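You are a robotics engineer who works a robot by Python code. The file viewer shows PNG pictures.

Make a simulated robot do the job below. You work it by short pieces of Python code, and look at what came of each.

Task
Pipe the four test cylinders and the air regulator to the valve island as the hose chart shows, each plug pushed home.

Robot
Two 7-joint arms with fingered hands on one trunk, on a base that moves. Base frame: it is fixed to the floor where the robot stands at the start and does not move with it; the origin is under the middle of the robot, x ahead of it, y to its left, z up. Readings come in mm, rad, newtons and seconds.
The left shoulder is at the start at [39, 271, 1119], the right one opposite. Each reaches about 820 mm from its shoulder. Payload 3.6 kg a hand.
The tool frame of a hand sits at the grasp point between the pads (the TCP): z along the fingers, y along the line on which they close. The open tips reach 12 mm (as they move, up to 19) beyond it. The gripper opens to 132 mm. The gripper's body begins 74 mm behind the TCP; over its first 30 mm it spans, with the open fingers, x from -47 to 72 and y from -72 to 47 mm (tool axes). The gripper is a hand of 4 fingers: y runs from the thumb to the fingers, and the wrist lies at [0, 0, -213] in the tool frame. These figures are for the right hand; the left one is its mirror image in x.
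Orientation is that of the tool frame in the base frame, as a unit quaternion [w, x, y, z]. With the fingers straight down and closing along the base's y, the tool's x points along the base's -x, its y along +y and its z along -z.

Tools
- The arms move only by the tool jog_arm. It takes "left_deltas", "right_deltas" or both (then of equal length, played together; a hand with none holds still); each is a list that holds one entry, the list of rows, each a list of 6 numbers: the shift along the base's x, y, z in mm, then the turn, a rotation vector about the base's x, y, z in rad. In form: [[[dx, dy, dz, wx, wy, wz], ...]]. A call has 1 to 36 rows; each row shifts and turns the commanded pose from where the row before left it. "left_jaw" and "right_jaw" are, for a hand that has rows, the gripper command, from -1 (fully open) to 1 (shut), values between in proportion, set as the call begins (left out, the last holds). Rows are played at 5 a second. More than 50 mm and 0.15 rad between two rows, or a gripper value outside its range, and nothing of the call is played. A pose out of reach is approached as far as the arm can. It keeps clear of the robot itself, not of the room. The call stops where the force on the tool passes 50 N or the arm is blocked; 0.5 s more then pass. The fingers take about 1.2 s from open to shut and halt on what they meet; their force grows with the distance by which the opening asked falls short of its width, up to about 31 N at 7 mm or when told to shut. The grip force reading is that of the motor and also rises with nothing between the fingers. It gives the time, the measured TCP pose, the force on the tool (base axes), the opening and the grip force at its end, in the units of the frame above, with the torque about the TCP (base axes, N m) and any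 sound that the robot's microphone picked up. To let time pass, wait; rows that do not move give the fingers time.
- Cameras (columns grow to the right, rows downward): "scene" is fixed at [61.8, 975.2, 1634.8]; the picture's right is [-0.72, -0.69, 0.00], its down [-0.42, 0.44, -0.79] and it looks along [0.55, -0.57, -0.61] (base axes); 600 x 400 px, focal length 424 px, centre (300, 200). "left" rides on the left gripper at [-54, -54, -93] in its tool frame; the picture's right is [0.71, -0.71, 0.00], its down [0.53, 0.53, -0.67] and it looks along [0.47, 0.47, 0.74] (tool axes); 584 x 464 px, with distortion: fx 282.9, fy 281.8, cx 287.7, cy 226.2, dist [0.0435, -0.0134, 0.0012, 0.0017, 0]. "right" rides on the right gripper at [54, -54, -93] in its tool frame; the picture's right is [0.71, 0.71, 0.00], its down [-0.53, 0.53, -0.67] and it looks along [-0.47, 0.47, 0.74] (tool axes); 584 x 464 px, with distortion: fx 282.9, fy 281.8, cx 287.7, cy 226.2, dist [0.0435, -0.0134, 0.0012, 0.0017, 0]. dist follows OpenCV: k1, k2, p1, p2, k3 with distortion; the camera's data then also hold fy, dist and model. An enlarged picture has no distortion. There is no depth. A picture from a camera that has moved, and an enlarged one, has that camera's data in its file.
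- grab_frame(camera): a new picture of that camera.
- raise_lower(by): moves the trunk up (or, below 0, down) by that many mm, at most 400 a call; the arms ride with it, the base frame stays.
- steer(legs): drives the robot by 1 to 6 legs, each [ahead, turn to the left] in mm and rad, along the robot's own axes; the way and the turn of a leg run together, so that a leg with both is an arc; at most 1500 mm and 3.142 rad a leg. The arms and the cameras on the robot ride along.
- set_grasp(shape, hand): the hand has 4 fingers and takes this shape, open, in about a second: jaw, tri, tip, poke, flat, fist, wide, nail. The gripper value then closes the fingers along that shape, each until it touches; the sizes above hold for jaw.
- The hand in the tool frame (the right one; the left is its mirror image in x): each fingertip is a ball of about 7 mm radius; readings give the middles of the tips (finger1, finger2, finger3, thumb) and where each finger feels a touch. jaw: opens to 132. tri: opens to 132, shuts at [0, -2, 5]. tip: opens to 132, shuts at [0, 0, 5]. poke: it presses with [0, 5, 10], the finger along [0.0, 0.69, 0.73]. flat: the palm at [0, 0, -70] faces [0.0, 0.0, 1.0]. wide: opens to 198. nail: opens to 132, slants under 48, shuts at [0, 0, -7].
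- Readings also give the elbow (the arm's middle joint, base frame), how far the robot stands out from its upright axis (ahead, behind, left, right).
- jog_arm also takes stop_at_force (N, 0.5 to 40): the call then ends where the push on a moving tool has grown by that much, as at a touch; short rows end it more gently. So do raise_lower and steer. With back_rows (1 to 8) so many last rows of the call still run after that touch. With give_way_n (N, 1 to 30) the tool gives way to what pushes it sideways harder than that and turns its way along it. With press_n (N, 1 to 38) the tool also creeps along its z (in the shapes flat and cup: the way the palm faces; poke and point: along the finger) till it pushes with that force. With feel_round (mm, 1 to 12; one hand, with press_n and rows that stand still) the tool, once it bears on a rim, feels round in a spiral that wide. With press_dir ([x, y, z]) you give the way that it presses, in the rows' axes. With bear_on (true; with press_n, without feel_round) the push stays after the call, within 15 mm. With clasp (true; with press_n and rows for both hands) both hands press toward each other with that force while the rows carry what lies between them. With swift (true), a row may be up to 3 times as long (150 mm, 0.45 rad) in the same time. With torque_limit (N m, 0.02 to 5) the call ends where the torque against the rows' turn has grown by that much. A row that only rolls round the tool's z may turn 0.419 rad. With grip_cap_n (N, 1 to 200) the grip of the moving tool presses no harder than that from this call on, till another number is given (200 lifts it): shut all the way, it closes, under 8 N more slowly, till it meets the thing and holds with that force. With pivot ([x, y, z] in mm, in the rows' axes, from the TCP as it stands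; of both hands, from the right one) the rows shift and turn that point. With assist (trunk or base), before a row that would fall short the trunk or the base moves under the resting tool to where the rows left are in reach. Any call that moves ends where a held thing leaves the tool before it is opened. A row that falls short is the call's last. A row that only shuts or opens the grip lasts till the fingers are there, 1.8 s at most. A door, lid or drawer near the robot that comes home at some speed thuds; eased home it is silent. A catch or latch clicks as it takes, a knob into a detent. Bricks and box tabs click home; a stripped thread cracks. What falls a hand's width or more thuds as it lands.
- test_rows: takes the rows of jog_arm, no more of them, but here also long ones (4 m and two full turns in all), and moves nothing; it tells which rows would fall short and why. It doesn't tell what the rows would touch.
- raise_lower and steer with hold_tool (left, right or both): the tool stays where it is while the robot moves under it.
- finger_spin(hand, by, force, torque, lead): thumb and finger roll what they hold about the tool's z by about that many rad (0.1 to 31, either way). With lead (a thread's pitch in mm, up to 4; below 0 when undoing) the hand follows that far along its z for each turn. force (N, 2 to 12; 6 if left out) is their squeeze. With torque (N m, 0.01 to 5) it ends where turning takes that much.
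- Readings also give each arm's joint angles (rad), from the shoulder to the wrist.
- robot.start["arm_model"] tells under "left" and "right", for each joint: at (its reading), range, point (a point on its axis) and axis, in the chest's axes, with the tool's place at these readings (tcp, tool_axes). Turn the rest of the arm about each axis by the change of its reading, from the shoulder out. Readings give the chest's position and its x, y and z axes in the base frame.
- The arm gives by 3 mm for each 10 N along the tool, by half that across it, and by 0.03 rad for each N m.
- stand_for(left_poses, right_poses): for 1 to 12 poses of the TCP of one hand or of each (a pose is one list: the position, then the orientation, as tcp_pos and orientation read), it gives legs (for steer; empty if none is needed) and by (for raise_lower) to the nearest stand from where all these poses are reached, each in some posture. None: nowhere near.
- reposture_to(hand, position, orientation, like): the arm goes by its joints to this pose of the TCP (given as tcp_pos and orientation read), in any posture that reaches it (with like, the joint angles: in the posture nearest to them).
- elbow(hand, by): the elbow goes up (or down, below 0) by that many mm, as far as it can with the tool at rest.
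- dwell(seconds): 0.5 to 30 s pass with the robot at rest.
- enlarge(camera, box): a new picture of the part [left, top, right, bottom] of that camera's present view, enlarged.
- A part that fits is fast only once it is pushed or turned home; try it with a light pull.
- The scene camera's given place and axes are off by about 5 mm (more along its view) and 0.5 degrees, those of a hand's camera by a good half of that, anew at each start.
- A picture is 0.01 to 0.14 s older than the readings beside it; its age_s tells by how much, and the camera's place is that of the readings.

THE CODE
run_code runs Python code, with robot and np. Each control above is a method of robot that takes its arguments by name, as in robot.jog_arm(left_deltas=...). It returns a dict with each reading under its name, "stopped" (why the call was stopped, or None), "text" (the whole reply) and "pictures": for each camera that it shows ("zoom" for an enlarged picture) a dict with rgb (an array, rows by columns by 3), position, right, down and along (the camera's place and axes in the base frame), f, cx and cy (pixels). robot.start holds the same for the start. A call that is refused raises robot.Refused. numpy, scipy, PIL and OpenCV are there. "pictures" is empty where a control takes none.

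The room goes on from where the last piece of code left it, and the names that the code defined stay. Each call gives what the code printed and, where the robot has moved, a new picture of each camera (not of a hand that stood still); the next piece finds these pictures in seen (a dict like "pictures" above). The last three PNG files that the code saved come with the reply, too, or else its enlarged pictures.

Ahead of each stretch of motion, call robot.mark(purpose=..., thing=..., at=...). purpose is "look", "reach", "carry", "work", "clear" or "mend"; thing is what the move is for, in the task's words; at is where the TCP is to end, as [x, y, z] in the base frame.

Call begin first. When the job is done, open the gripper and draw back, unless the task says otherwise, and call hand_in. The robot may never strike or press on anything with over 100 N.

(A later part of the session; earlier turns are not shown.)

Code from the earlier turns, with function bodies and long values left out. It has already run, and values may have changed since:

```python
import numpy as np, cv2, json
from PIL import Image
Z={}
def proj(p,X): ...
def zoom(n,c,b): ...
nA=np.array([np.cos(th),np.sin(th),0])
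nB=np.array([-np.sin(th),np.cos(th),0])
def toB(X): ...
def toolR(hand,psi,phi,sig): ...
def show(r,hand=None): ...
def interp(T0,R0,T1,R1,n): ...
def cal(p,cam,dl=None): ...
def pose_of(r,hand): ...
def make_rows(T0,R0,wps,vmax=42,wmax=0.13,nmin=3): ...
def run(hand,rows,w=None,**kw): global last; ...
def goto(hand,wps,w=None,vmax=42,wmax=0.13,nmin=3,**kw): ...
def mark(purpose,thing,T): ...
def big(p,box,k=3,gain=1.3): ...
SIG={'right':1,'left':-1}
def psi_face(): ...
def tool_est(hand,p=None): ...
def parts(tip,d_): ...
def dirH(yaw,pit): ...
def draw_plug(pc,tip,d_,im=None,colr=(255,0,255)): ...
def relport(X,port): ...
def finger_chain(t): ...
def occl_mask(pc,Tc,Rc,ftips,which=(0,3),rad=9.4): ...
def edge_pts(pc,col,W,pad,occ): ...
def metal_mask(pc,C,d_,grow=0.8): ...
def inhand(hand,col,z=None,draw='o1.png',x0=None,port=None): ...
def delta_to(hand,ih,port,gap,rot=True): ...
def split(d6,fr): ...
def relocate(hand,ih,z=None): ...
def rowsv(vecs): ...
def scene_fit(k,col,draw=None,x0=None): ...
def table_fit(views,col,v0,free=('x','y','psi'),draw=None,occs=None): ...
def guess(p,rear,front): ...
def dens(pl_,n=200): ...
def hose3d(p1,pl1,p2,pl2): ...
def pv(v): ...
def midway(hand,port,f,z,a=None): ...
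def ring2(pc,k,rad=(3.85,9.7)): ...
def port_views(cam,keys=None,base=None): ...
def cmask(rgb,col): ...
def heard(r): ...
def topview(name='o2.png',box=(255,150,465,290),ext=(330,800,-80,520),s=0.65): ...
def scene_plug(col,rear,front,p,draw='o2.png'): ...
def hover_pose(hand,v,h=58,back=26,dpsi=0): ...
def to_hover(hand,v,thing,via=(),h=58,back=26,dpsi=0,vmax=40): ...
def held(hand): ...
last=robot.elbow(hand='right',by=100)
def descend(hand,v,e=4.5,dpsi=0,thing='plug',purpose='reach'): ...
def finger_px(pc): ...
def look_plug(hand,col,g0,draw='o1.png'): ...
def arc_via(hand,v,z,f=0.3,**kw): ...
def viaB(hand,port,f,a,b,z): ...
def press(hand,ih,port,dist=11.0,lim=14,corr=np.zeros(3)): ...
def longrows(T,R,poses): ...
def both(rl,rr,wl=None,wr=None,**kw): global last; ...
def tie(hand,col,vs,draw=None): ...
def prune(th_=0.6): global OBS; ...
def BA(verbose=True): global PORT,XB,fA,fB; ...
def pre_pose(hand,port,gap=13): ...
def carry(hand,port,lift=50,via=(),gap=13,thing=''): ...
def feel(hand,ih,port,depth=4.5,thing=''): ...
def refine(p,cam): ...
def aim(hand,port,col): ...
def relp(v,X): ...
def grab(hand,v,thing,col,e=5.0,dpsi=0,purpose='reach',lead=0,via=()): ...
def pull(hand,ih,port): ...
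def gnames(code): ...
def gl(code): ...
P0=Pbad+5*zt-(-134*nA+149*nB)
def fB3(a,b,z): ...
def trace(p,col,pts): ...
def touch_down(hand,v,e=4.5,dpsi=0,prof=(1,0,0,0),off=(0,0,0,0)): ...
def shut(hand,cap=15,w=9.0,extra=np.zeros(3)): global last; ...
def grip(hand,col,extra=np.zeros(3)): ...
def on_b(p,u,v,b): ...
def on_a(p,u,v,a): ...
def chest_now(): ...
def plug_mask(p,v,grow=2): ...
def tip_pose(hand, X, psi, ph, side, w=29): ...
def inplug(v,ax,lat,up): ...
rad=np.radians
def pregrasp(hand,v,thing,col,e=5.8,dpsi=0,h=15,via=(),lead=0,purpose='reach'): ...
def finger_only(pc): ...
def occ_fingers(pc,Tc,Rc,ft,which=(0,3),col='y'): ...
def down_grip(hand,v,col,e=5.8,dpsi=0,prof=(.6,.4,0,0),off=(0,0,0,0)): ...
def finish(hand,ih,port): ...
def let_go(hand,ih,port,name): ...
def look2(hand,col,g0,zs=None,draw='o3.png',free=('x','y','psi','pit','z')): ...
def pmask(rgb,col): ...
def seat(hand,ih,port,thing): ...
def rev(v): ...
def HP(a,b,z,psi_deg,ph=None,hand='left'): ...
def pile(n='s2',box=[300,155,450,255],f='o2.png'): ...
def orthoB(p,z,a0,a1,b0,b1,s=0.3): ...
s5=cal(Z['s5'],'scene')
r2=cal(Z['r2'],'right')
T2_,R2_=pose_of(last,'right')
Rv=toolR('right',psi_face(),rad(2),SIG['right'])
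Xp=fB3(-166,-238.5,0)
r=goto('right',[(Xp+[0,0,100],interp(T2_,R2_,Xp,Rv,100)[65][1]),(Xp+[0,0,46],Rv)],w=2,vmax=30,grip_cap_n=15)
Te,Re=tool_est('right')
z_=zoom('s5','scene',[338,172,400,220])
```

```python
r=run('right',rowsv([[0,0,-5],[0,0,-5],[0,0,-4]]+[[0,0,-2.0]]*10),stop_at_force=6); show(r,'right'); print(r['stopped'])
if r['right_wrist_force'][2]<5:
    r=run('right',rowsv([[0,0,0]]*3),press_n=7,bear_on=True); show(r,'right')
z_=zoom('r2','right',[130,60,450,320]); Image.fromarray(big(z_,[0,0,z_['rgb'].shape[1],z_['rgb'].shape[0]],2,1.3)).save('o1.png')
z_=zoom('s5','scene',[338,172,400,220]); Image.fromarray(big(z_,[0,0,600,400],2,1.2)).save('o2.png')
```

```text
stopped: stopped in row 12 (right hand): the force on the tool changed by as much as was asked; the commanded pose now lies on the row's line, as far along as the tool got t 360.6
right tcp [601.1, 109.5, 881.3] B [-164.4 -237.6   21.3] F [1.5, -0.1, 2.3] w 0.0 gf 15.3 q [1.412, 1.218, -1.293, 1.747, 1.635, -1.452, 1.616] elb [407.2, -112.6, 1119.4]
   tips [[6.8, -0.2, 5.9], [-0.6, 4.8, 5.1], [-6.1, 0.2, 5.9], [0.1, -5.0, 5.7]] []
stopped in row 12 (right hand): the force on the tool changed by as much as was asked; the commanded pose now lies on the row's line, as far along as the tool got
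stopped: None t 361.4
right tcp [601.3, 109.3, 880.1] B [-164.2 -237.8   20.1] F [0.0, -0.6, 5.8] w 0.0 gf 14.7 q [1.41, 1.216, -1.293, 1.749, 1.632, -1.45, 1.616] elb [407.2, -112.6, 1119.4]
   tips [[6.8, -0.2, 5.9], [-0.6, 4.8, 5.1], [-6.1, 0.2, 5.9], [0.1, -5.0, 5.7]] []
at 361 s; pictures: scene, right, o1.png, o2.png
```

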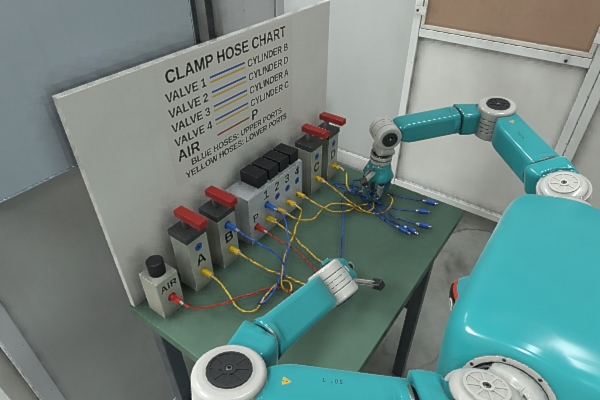

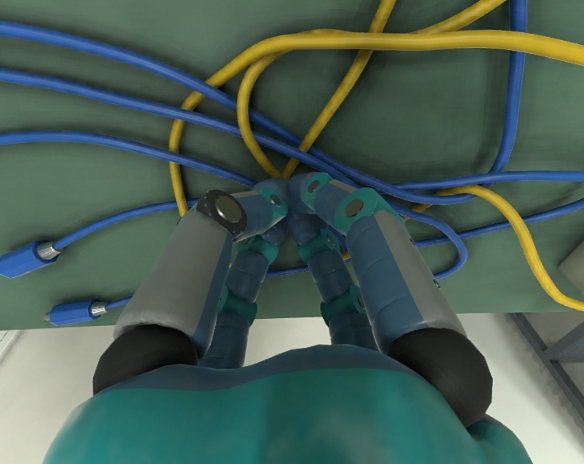

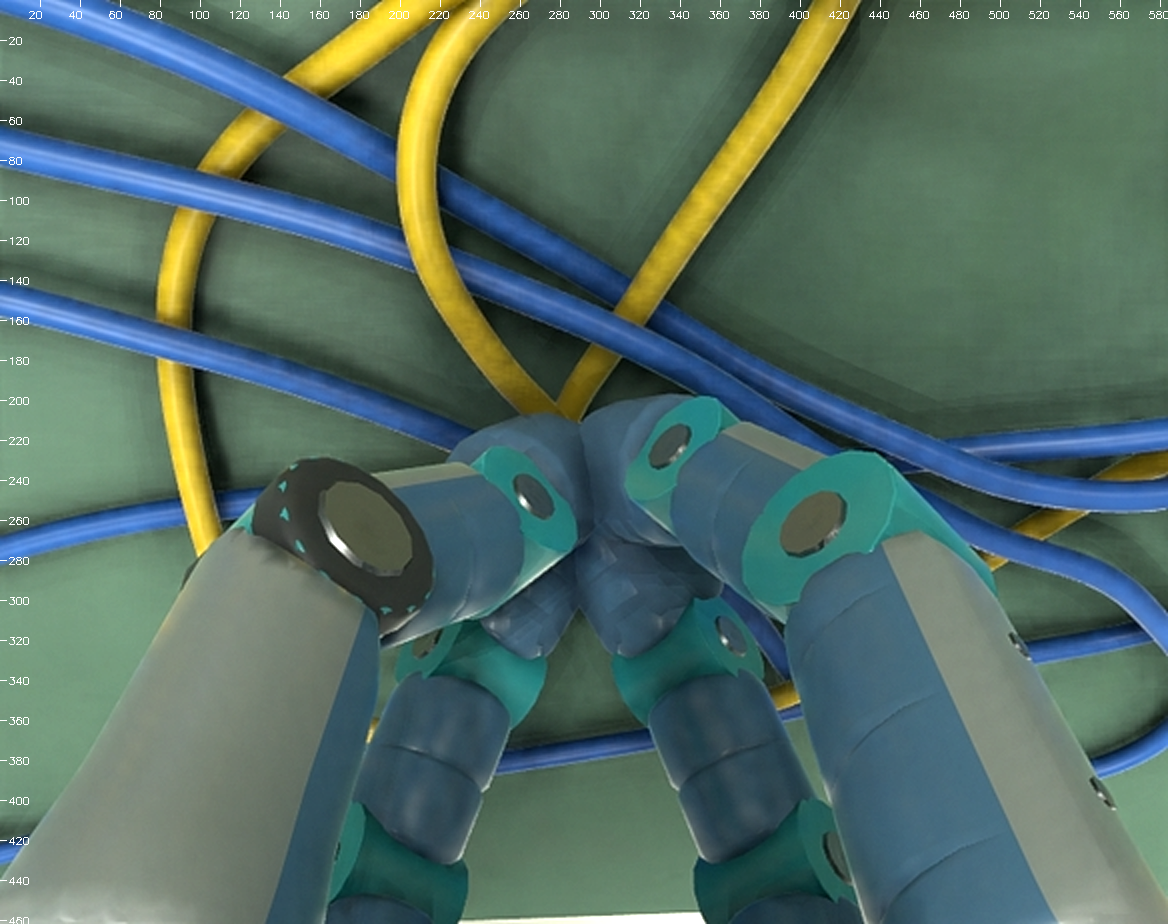

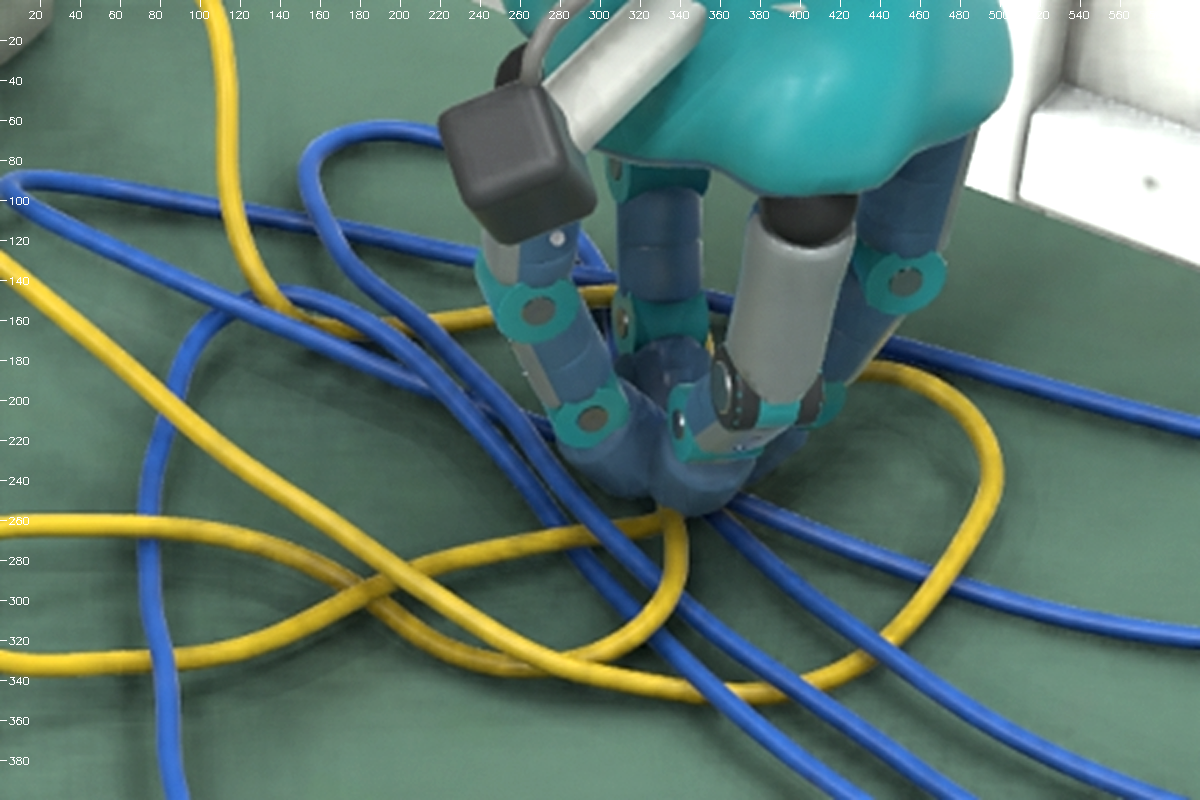

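```python
T_,R_=pose_of(last,'left')
print(robot.test_rows(left_deltas=[longrows(T_,R_,[HP(-268,215,32,-58),HP(-270,350,45,-58),HP(-260,470,80,-52),HP(-245,550,120,-46)])])['text'][:200])
mark('work','pull the blue hose out of the pile',HP(-250,520,100,-50)[0])
r=goto('left',[HP(-268,215,32,-58)],vmax=12,wmax=0.1); show(r,'left'); print(held('left'),r['right_wrist_force'],toB(r['right_tcp_pos']))
pile(); pr=robot.grab_frame(camera='right')['pictures']['right']; Image.fromarray(big(pr,[0,0,584,330],2,1.3)).save('o1.png')
```

```text
every row is in reach
left fingertips at the last pose, as now bent (base frame): [[420.0, 871.0, 993.0], [426.0, 878.0, 994.0], [426.0, 887.0, 980.0], [412.0, 872.0, 980.0]]
stopped: None t 364.2
left tcp [442.8, 540.9, 901.6] B [-264.1  211.    41.6] F [1.5, -0.8, 0.3] w 16.9 gf 8.0 q [1.552, 1.381, -1.644, 2.367, -1.878, 0.401, -2.021] elb [219.4, 907.2, 1152.3]
   tips [[-7.3, -0.2, 0.7], [-0.2, 6.8, 1.3], [16.5, -0.6, 4.7], [-0.2, -15.0, 5.1]] [('left_touch', [None, None, [12.5, -3.4, 5.4], [2.4, -12.2, 4.4]])]
True [0.9, -0.2, 6.4] [-164.8 -237.2   19.1]
at 365 s; pictures: scene, left, o2.png, o1.png
```

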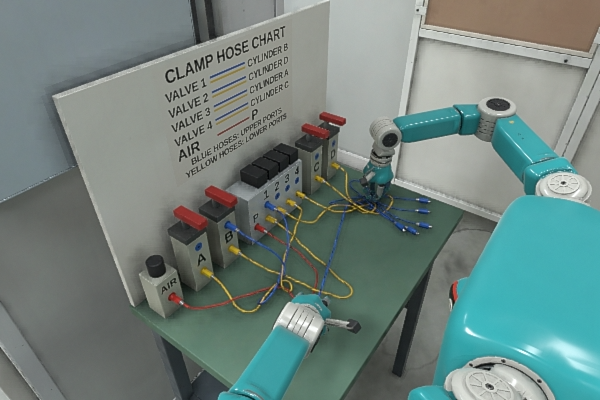

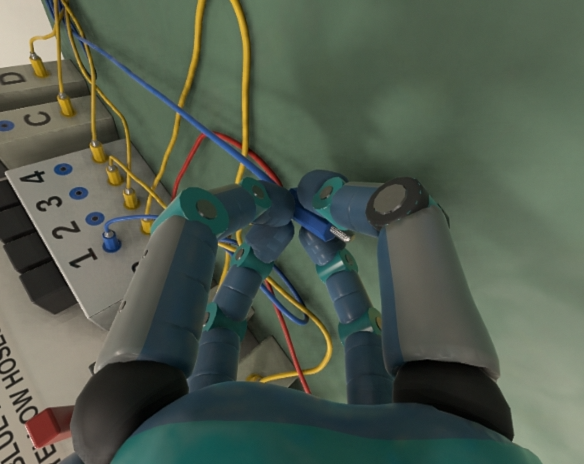

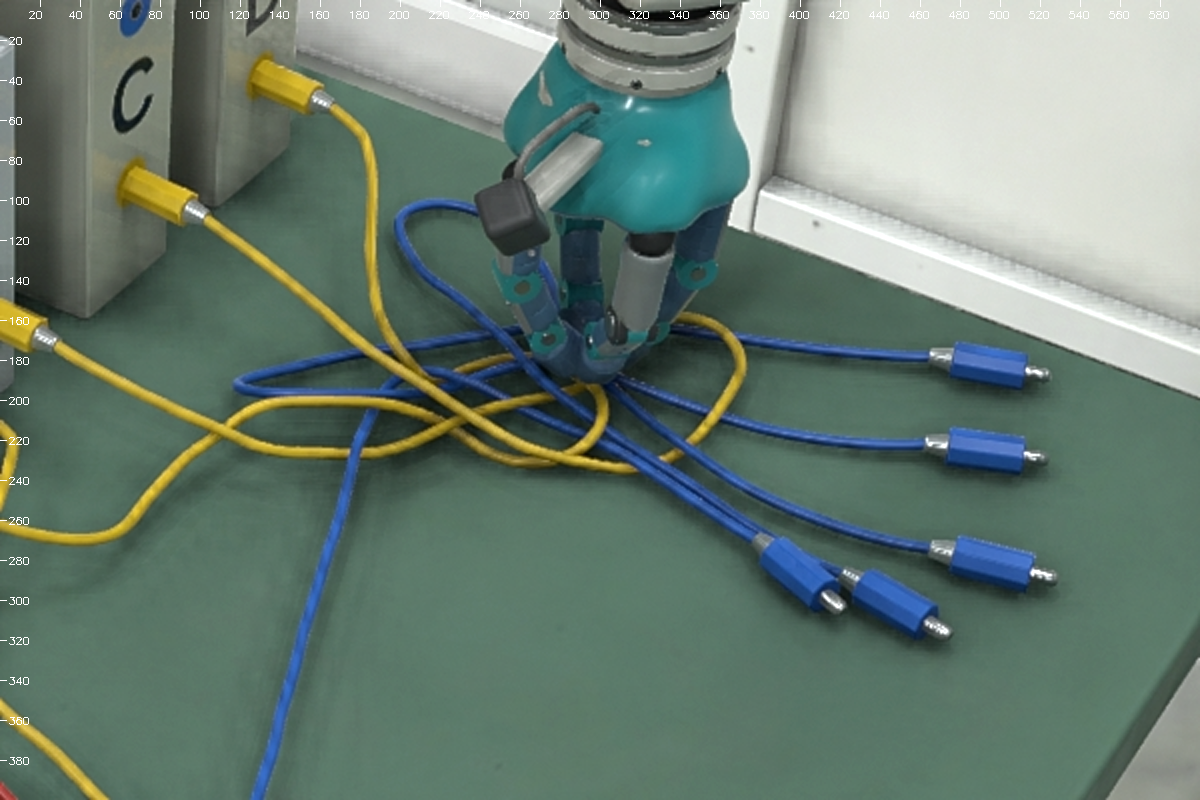

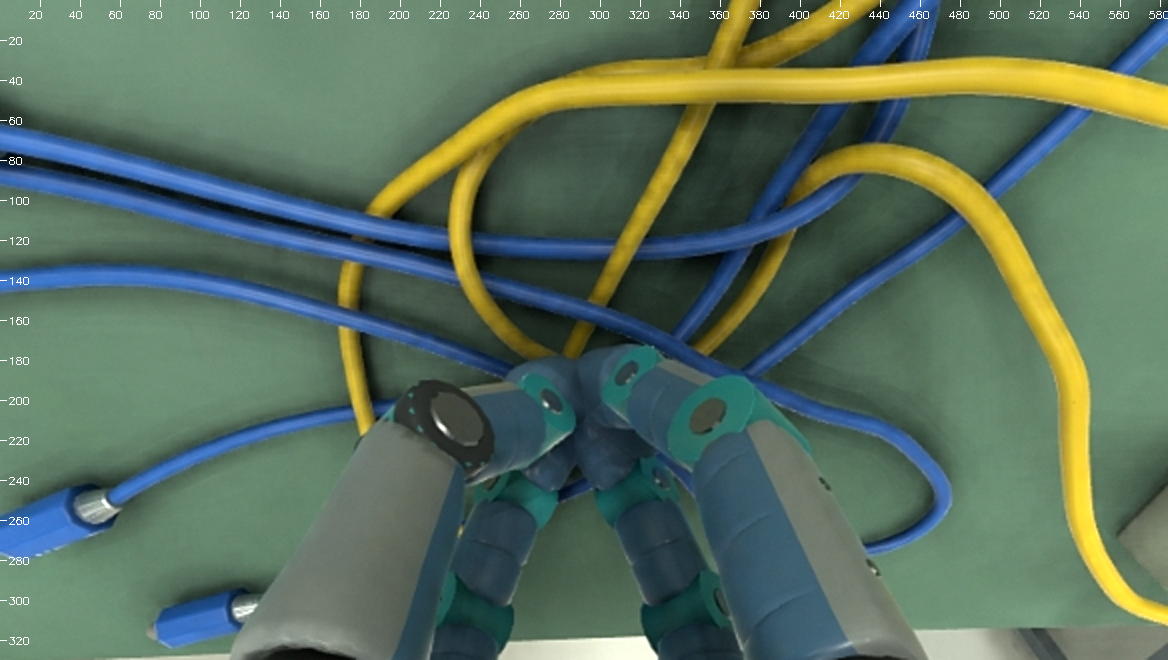

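```python
r=goto('left',[HP(-272,295,38,-58)],vmax=9,wmax=0.1,stop_at_force=7); show(r,'left'); print(held('left'),r['right_wrist_force'],toB(r['right_tcp_pos']))
pile(); pr=robot.grab_frame(camera='right')['pictures']['right']; Image.fromarray(big(pr,[0,0,584,330],2,1.3)).save('o1.png')
```

```text
stopped: None t 368.5
left tcp [426.5, 619.9, 910.0] B [-269.7  291.4   50. ] F [0.6, -1.2, 0.5] w 17.4 gf 12.5 q [1.539, 1.649, -1.688, 2.349, -1.253, 0.394, -2.766] elb [143.0, 928.1, 1167.1]
   tips [[-6.5, -1.2, 0.9], [-0.2, 5.0, 0.8], [14.5, 0.6, 4.6], [-0.3, -13.2, 3.8]] [('left_touch', [None, None, [13.9, -2.0, 5.1], [2.0, -12.1, 5.0]])]
True [1.2, 2.6, 6.9] [-164.9 -237.    18.8]
at 369 s; pictures: scene, left, o2.png, o1.png
```

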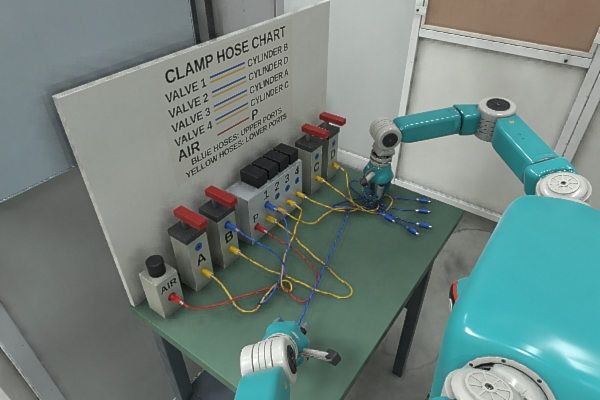

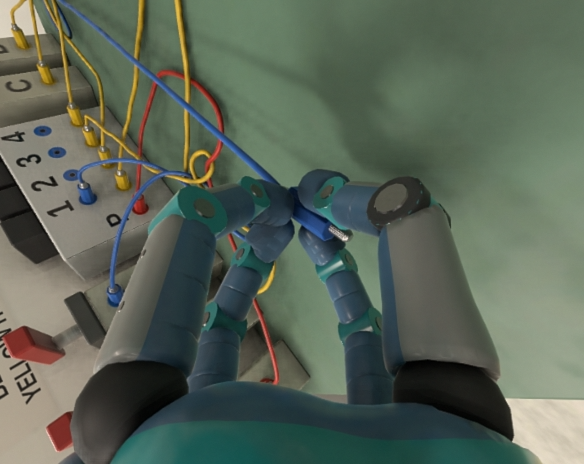

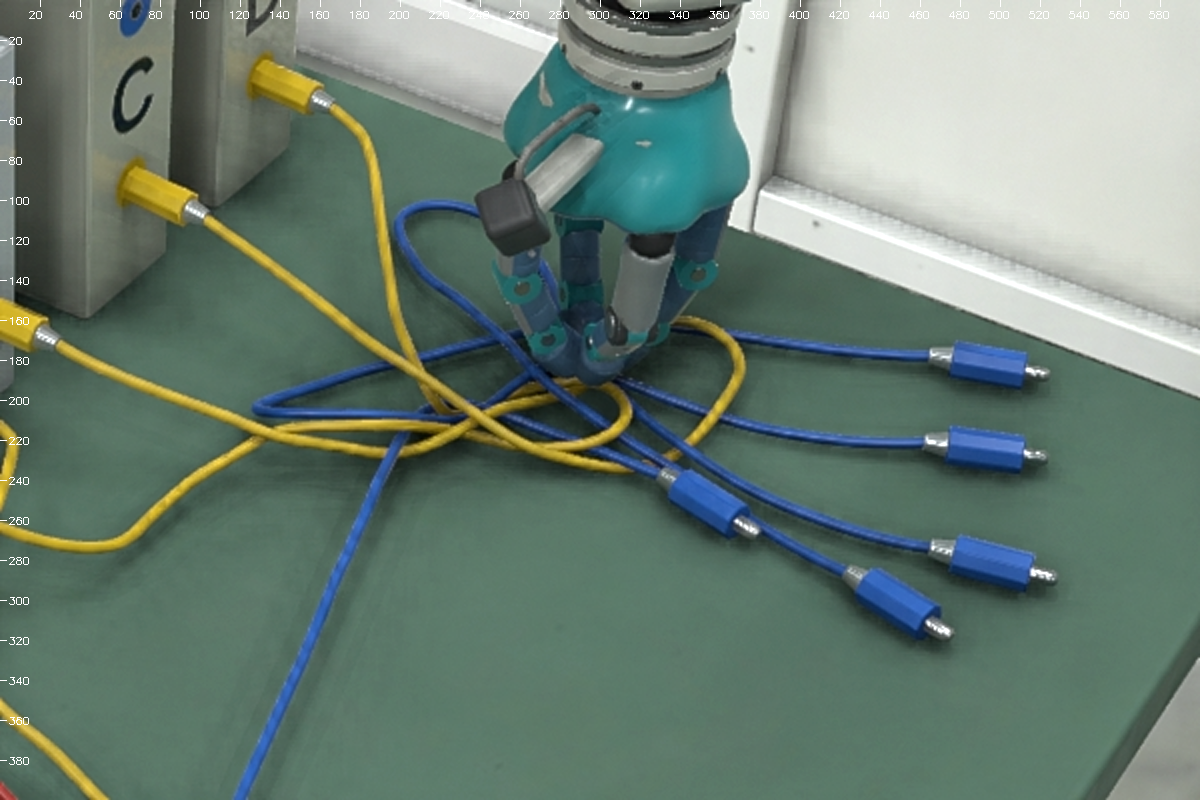

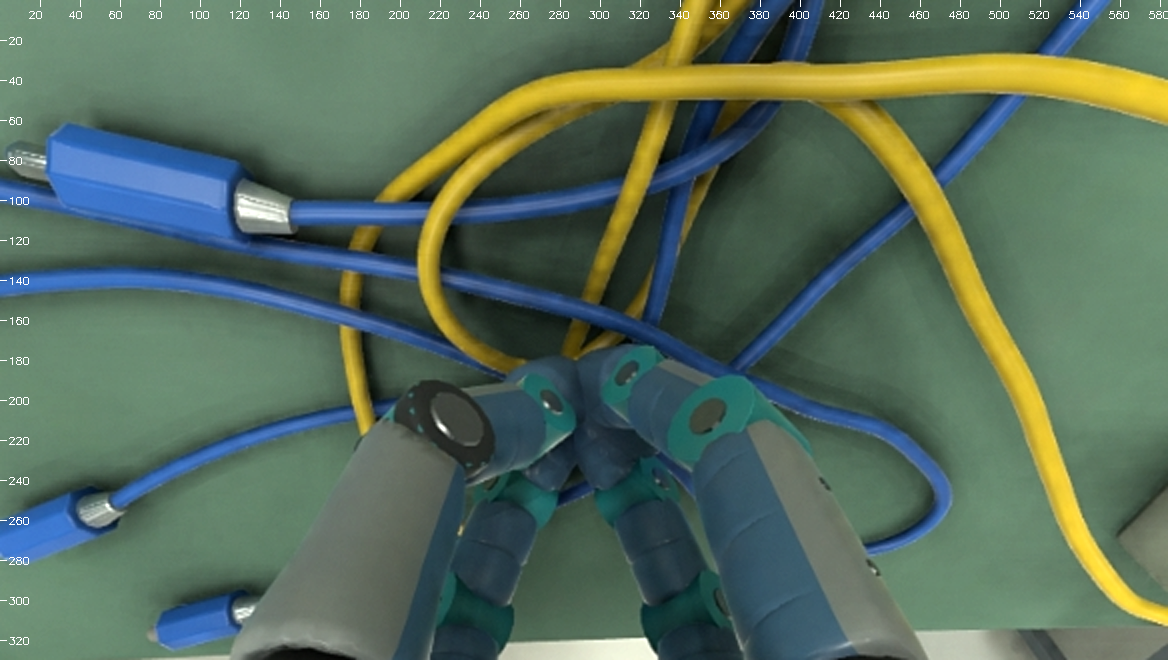

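```python
r=goto('left',[HP(-270,362,48,-55)],vmax=9,wmax=0.1,stop_at_force=7); show(r,'left'); print(held('left'),r['right_wrist_force'],toB(r['right_tcp_pos']))
pile('s2',[320,175,410,235]); pr=robot.grab_frame(camera='right')['pictures']['right']; Image.fromarray(big(pr,[100,0,584,260],2,1.3)).save('o1.png')
```

```text
stopped: None t 375.5
left tcp [417.4, 686.1, 919.7] B [-270.   358.3   59.7] F [1.6, -3.0, 0.1] w 17.4 gf 17.3 q [0.396, 1.71, -0.457, 2.241, -1.061, 0.644, -3.012] elb [76.2, 947.8, 1123.4]
   tips [[-6.9, -0.6, 0.3], [-0.2, 5.0, 0.8], [15.6, 0.2, 3.6], [0.1, -14.1, 4.8]] [('left_touch', [None, None, [12.2, -2.4, 4.1], [2.0, -11.7, 5.3]])]
True [2.1, 3.8, 6.7] [-164.6 -235.8   18.6]
at 376 s; pictures: scene, left, o2.png, o1.png
```

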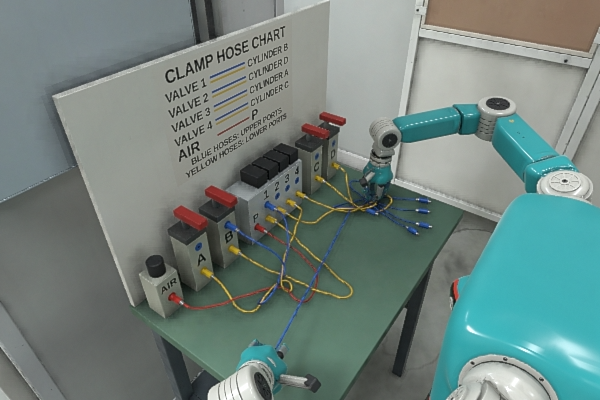

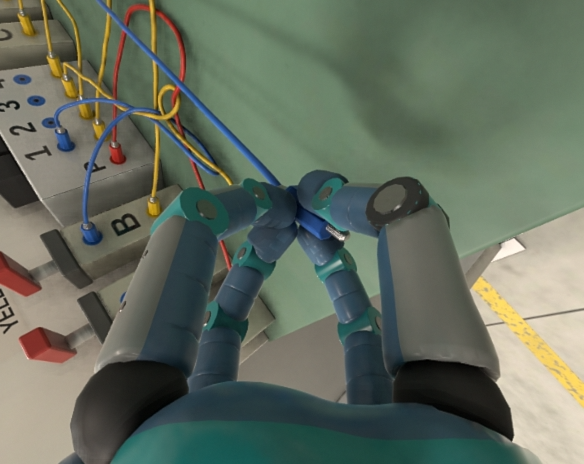

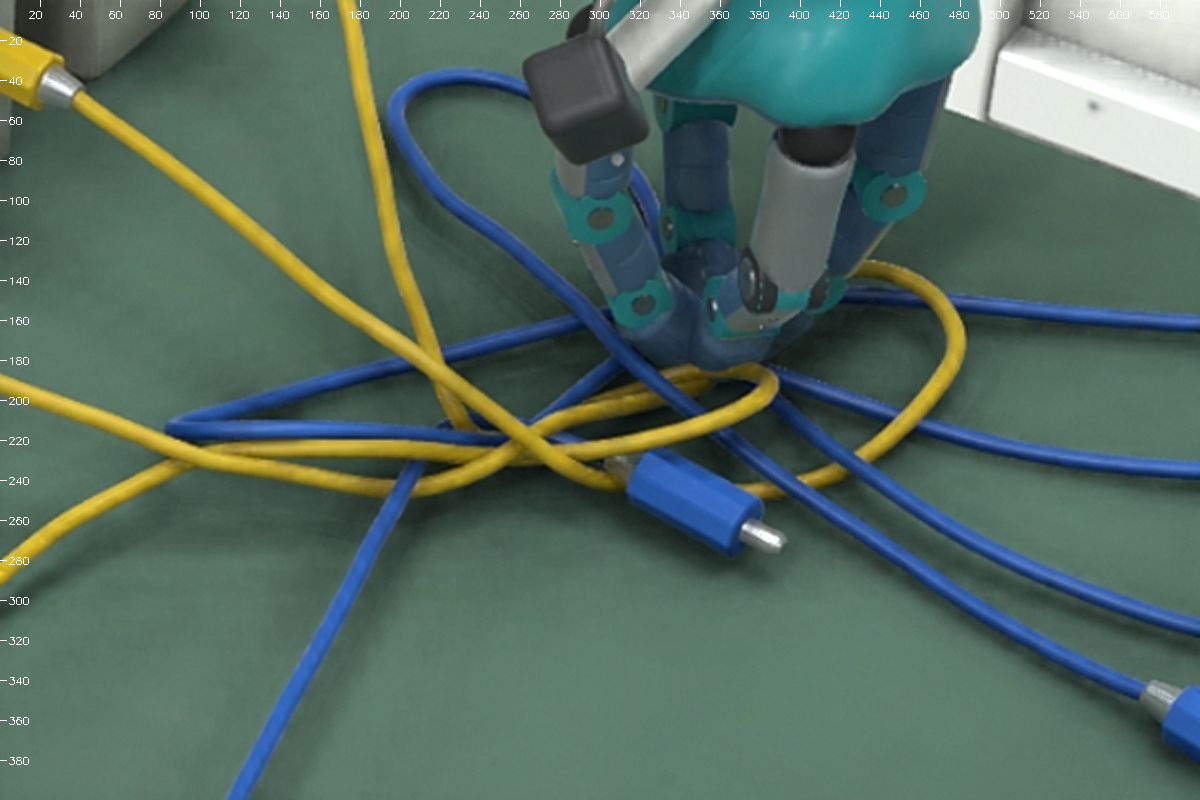

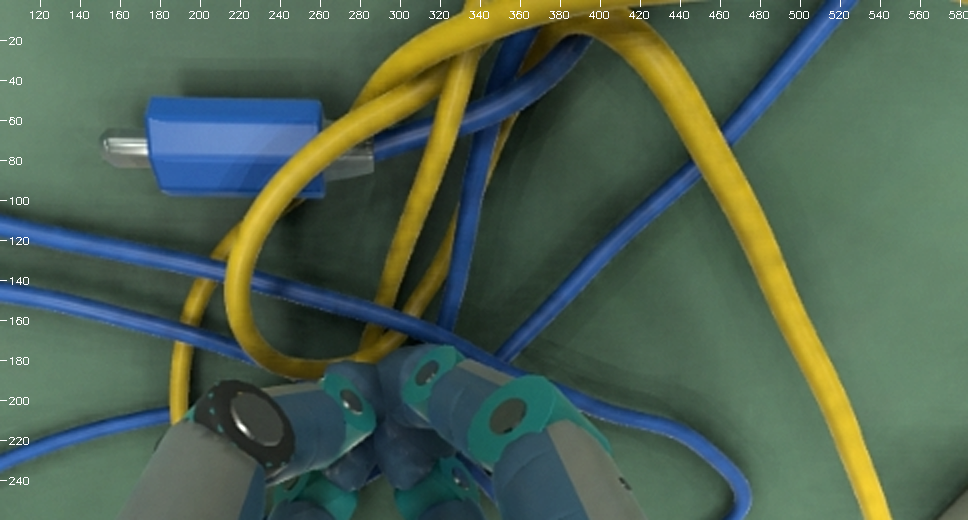

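```python
T_,R_=pose_of(last,'left')
for nm,pa_ in dict(a=[HP(-262,420,65,-48),HP(-255,480,85,-44),HP(-245,540,115,-40),HP(-235,590,150,-38)],b=[HP(-262,420,65,-52),HP(-255,480,85,-52),HP(-245,540,115,-52),HP(-235,590,150,-52)]).items():
    print(nm,robot.test_rows(left_deltas=[make_rows(T_,R_,pa_,vmax=12)[:36]])['text'][:200])
    for back in ([HP(-270,420,110,-45),HP(-280,340,40,-50),HP(-280,330,8,-55)],[HP(-270,420,110,-45),HP(-270,340,40,-60),HP(-270,300,8,-68)]):
        print('  back',robot.test_rows(left_deltas=[make_rows(T_,R_,pa_+back,vmax=25)[:36]])['text'][:200])
```

```text
a every row is in reach
left fingertips at the last pose, as now bent (base frame): [[424.0, 914.0, 1024.0], [429.0, 920.0, 1023.0], [428.0, 930.0, 1010.0], [416.0, 913.0, 1010.0]]
  back every row is in reach
left fingertips at the last pose, as now bent (base frame): [[412.0, 650.0, 882.0], [418.0, 655.0, 881.0], [420.0, 665.0, 868.0], [404.0, 652.0, 868.0]]
  back every row is in reach
left fingertips at the last pose, as now bent (base frame): [[424.0, 622.0, 882.0], [431.0, 625.0, 881.0], [435.0, 634.0, 868.0], [417.0, 626.0, 868.0]]
b left hand would fall short: row 15, 16, 17, 18, 20, 22 (row 15: joint 6, 7 at its end (1 is at the shoulder); short by 8.0 mm and 0.0 rad; another posture of the arm reaches the last pose; with assist
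  back left hand would fall short: row 8, 9, 10 (row 8: joint 6, 7 at its end (1 is at the shoulder); short by 20.0 mm and 0.0 rad; another posture of the arm reaches the last pose; with assist the robot loo
  back left hand would fall short: row 8, 9, 10 (row 8: joint 7 at its end (1 is at the shoulder); short by 20.0 mm and 0.0 rad; another posture of the arm reaches the last pose; with assist the robot looks
at 376 s; pictures: scene
```

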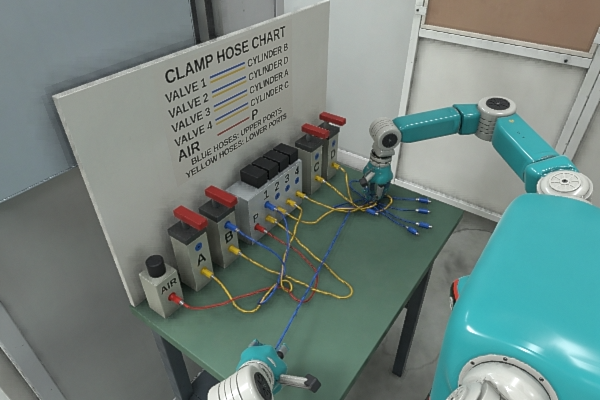

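```python
r=goto('left',[HP(-264,405,60,-50)],vmax=5,wmax=0.1,stop_at_force=5); show(r,'left'); print(held('left'),r['right_wrist_force'],toB(r['right_tcp_pos']),heard(r))
pile('s2',[320,175,410,235]); pr=robot.grab_frame(camera='right')['pictures']['right']; Image.fromarray(big(pr,[100,0,584,260],2,1.3)).save('o1.png')
```

```text
stopped: None t 379.1
left tcp [421.3, 730.6, 931.8] B [-260.2  401.9   71.8] F [1.4, -3.5, -0.6] w 17.4 gf 18.2 q [-0.002, 1.669, 0.021, 2.157, -1.052, 0.766, -2.997] elb [46.1, 947.4, 1099.7]
   tips [[-6.9, -0.6, 0.3], [-0.2, 5.0, 0.8], [15.6, 0.2, 3.6], [0.1, -14.1, 4.8]] [('left_touch', [None, None, [12.2, -2.0, 3.8], [1.7, -12.0, 5.5]])]
True [0.0, 4.4, 5.7] [-164.4 -235.7   18.8] []
at 380 s; pictures: scene, left, o2.png, o1.png
```

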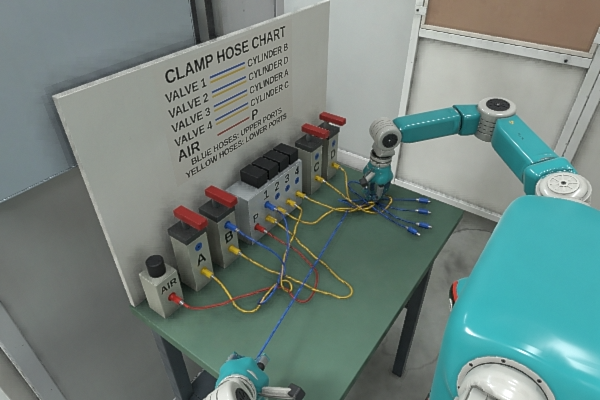

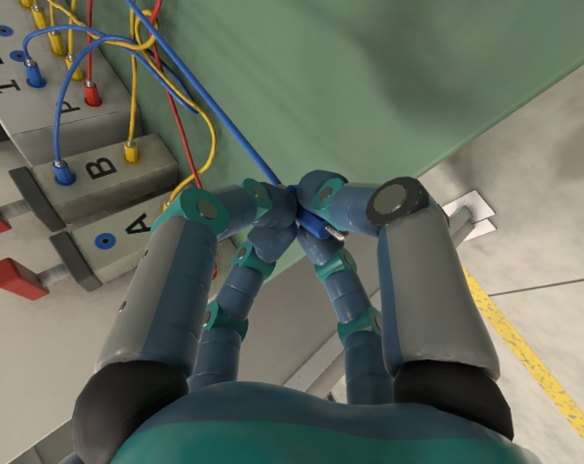

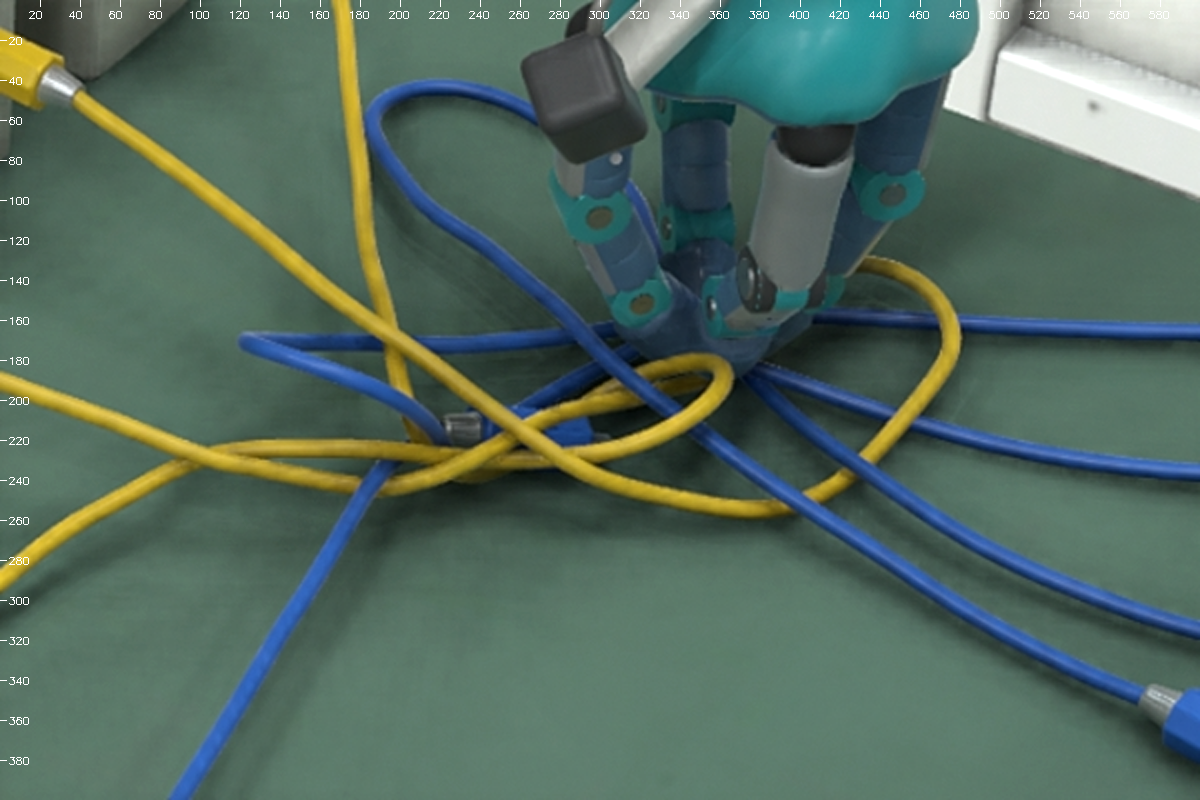

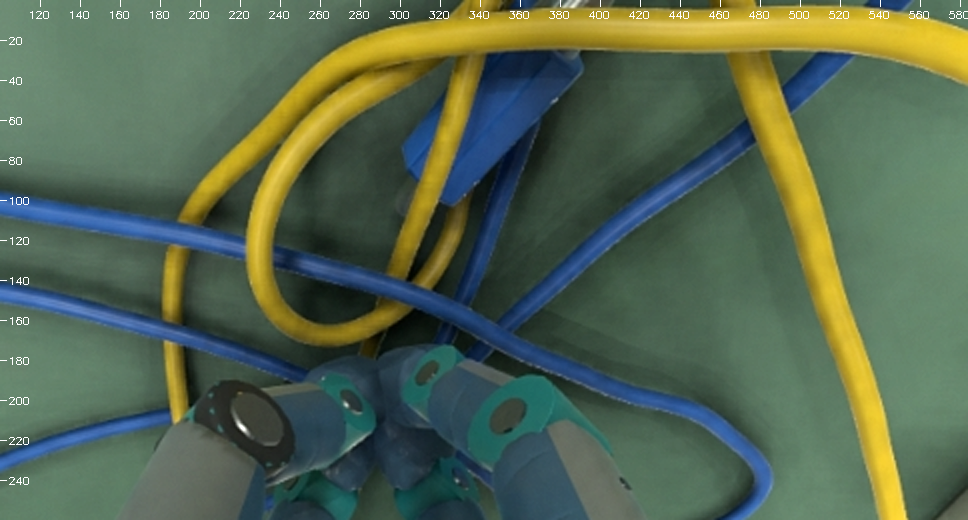

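```python
r=goto('left',[HP(-258,447,73,-47)],vmax=5,wmax=0.1,stop_at_force=5); show(r,'left'); print(held('left'),r['right_wrist_force'],toB(r['right_tcp_pos']),heard(r))
pile('s2',[310,175,400,235]); pr=robot.grab_frame(camera='right')['pictures']['right']; Image.fromarray(big(pr,[100,0,584,260],2,1.3)).save('o1.png')
```

```text
stopped: None t 385.4
left tcp [419.9, 773.6, 943.2] B [-255.9  444.7   83.2] F [1.1, -2.4, 0.0] w 15.8 gf 14.7 q [-0.094, 1.47, 0.253, 2.073, -1.173, 0.998, -2.976] elb [31.8, 946.5, 1051.0]
   tips [[-7.6, -0.2, 0.3], [0.2, 5.4, 1.5], [15.9, -0.4, 4.7], [0.1, -15.3, 4.7]] [('left_touch', [None, None, [12.9, -2.9, 5.0], [2.9, -11.8, 5.6]])]
True [0.0, 2.8, 5.9] [-164.9 -236.1   18.6] []
at 386 s; pictures: scene, left, o2.png, o1.png
```

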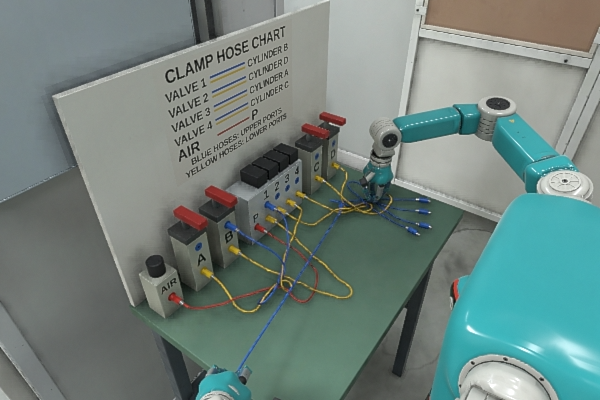

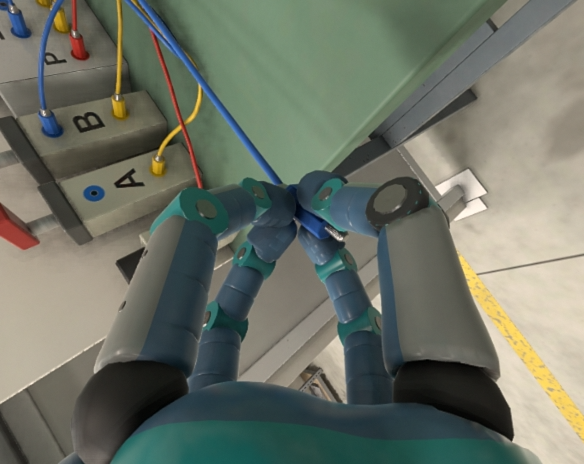

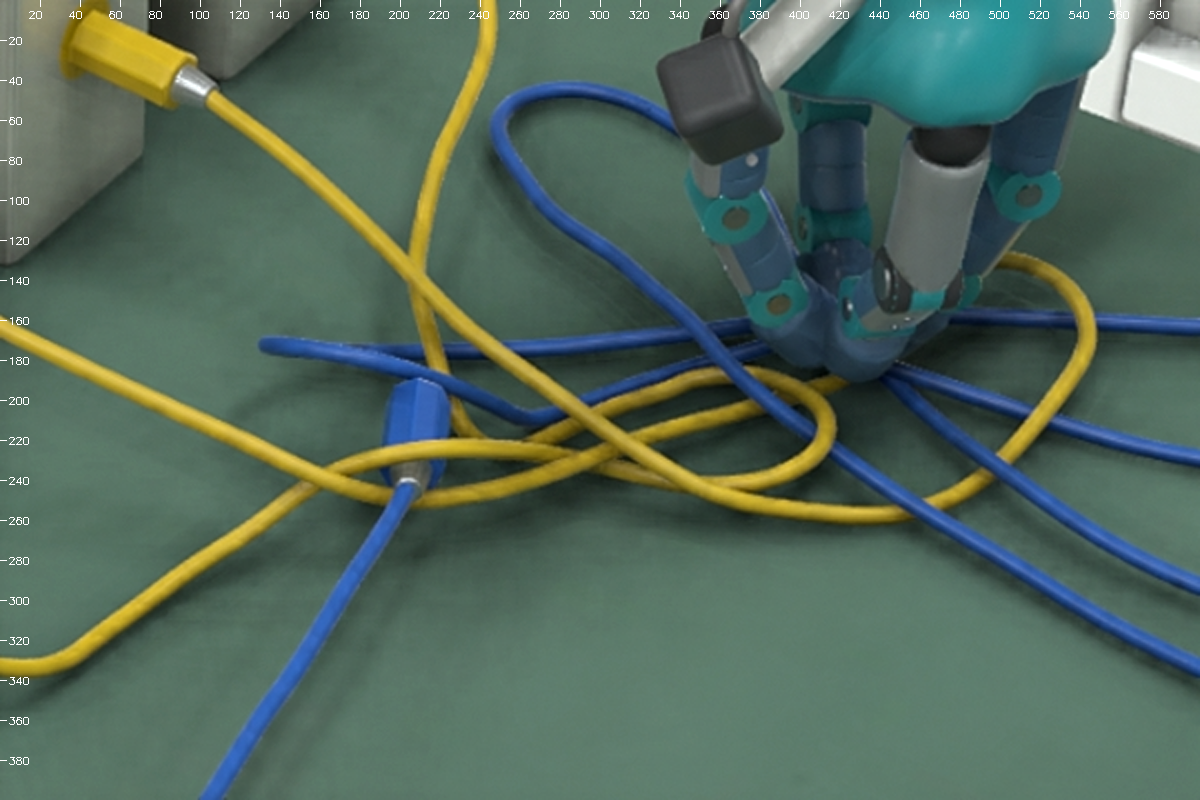

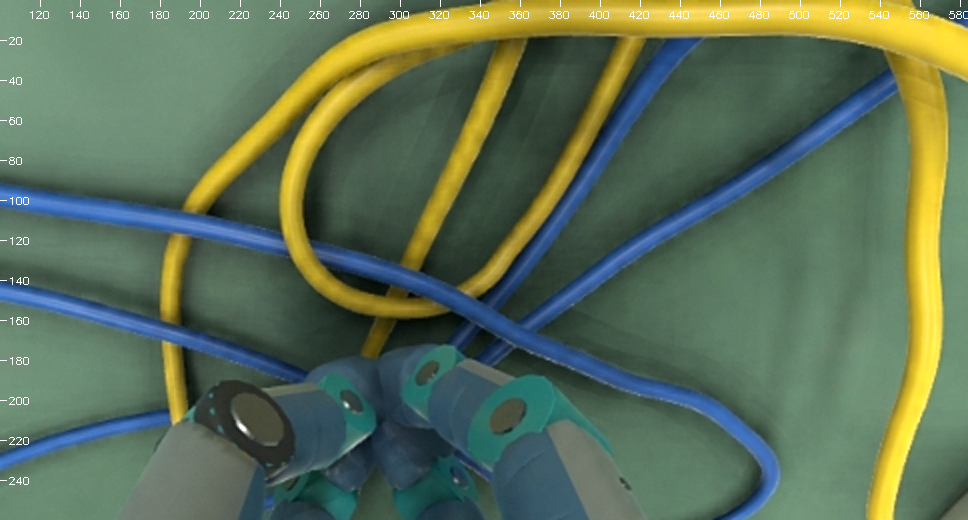

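```python
T_,R_=pose_of(last,'left'); wps=[HP(-258,500,86,-43),HP(-258,548,100,-40)]
t=robot.test_rows(left_deltas=[make_rows(T_,R_,wps,vmax=8)])['text'][:200]; print(t)
if t.startswith('every'):
    r=goto('left',wps,vmax=8,wmax=0.1,stop_at_force=5); show(r,'left'); print(held('left'),r['right_wrist_force'],toB(r['right_tcp_pos']),heard(r))
    pile('s2',[280,165,430,265])
```

```text
every row is in reach
left fingertips at the last pose, as now bent (base frame): [[406.0, 867.0, 973.0], [411.0, 875.0, 973.0], [409.0, 885.0, 959.0], [396.0, 868.0, 960.0]]
stopped: None t 394.5
left tcp [405.2, 873.2, 969.8] B [-257.3  545.3  109.8] F [-0.5, 0.2, -0.2] w 16.7 gf 8.2 q [-0.072, 1.267, 0.534, 1.852, -1.257, 1.377, -3.016] elb [26.3, 936.6, 998.2]
   tips [[-7.1, 0.6, 2.2], [0.2, 5.4, 1.5], [15.9, -0.4, 4.7], [0.1, -15.3, 4.7]] [('left_touch', [None, None, [12.2, -2.9, 5.0], [2.5, -11.8, 4.3]])]
True [-0.4, -0.3, 7.0] [-165.4 -237.1   18.8] []
at 395 s; pictures: scene, left, o2.png
```

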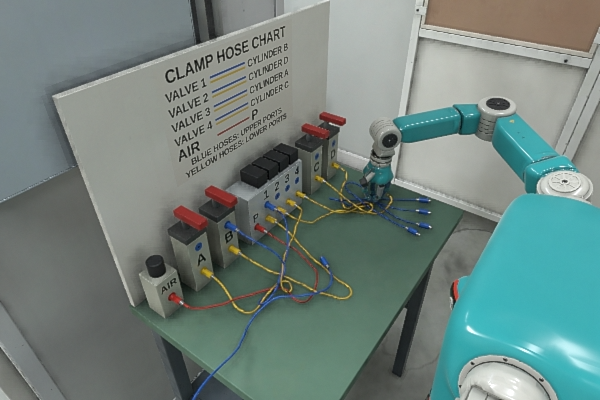

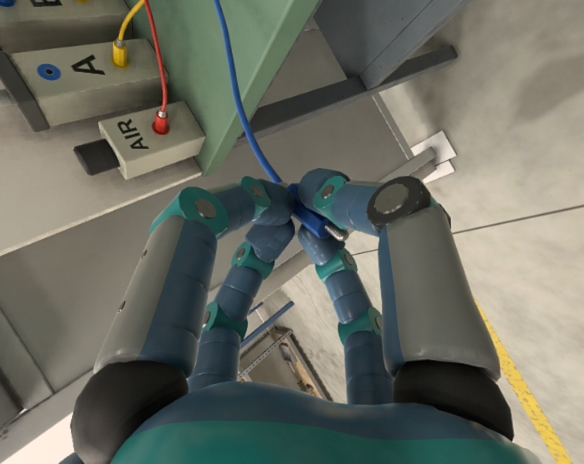

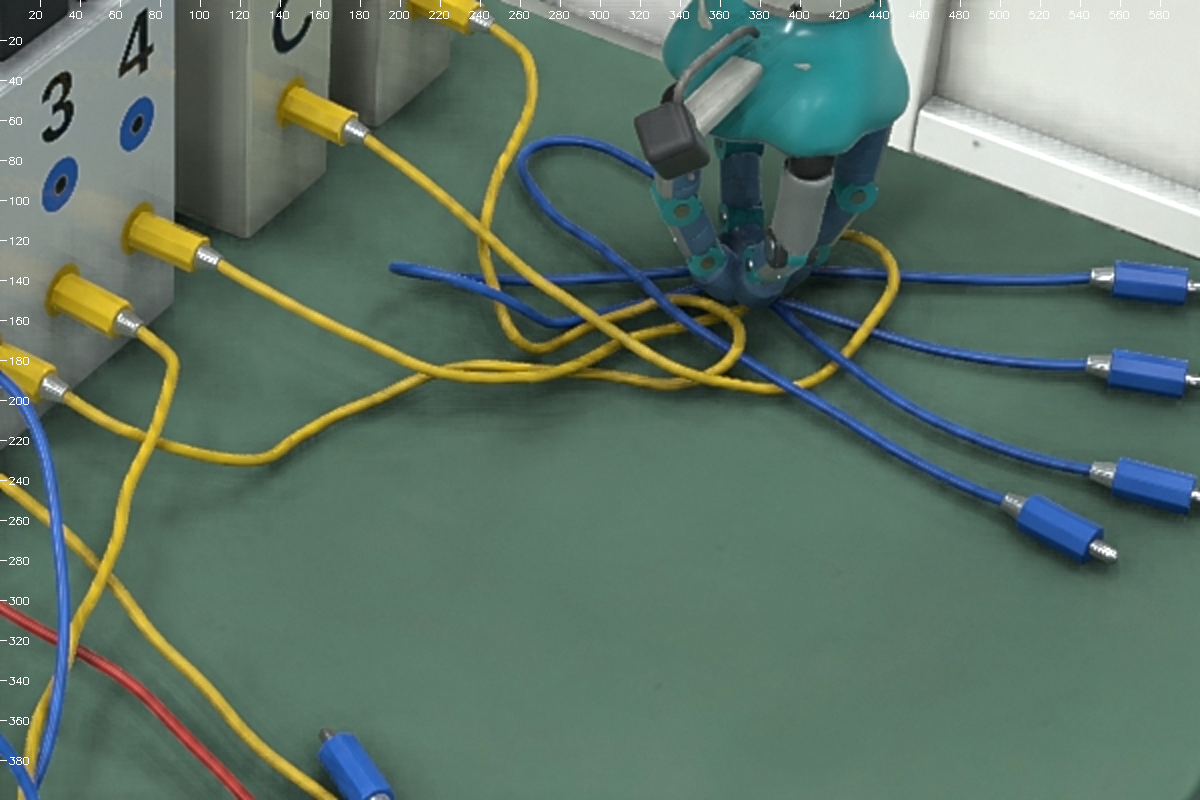

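```python
z_=zoom('s3','scene',[180,220,420,400]); Image.fromarray(big(z_,[0,0,z_['rgb'].shape[1],z_['rgb'].shape[0]],2,1.1)).save('o1.png')
z_=zoom('s4','scene',[295,245,355,300]); Image.fromarray(big(z_,[0,0,z_['rgb'].shape[1],z_['rgb'].shape[0]],2,1.1)).save('o2.png')
z_=zoom('top','scene',[150,150,470,400]); Image.fromarray(orthoB(cal(z_,'scene'),6,-420,0,-380,440,0.7)).save('o3.png')
```

```text
at 395 s; pictures: o1.png, o2.png, o3.png
```

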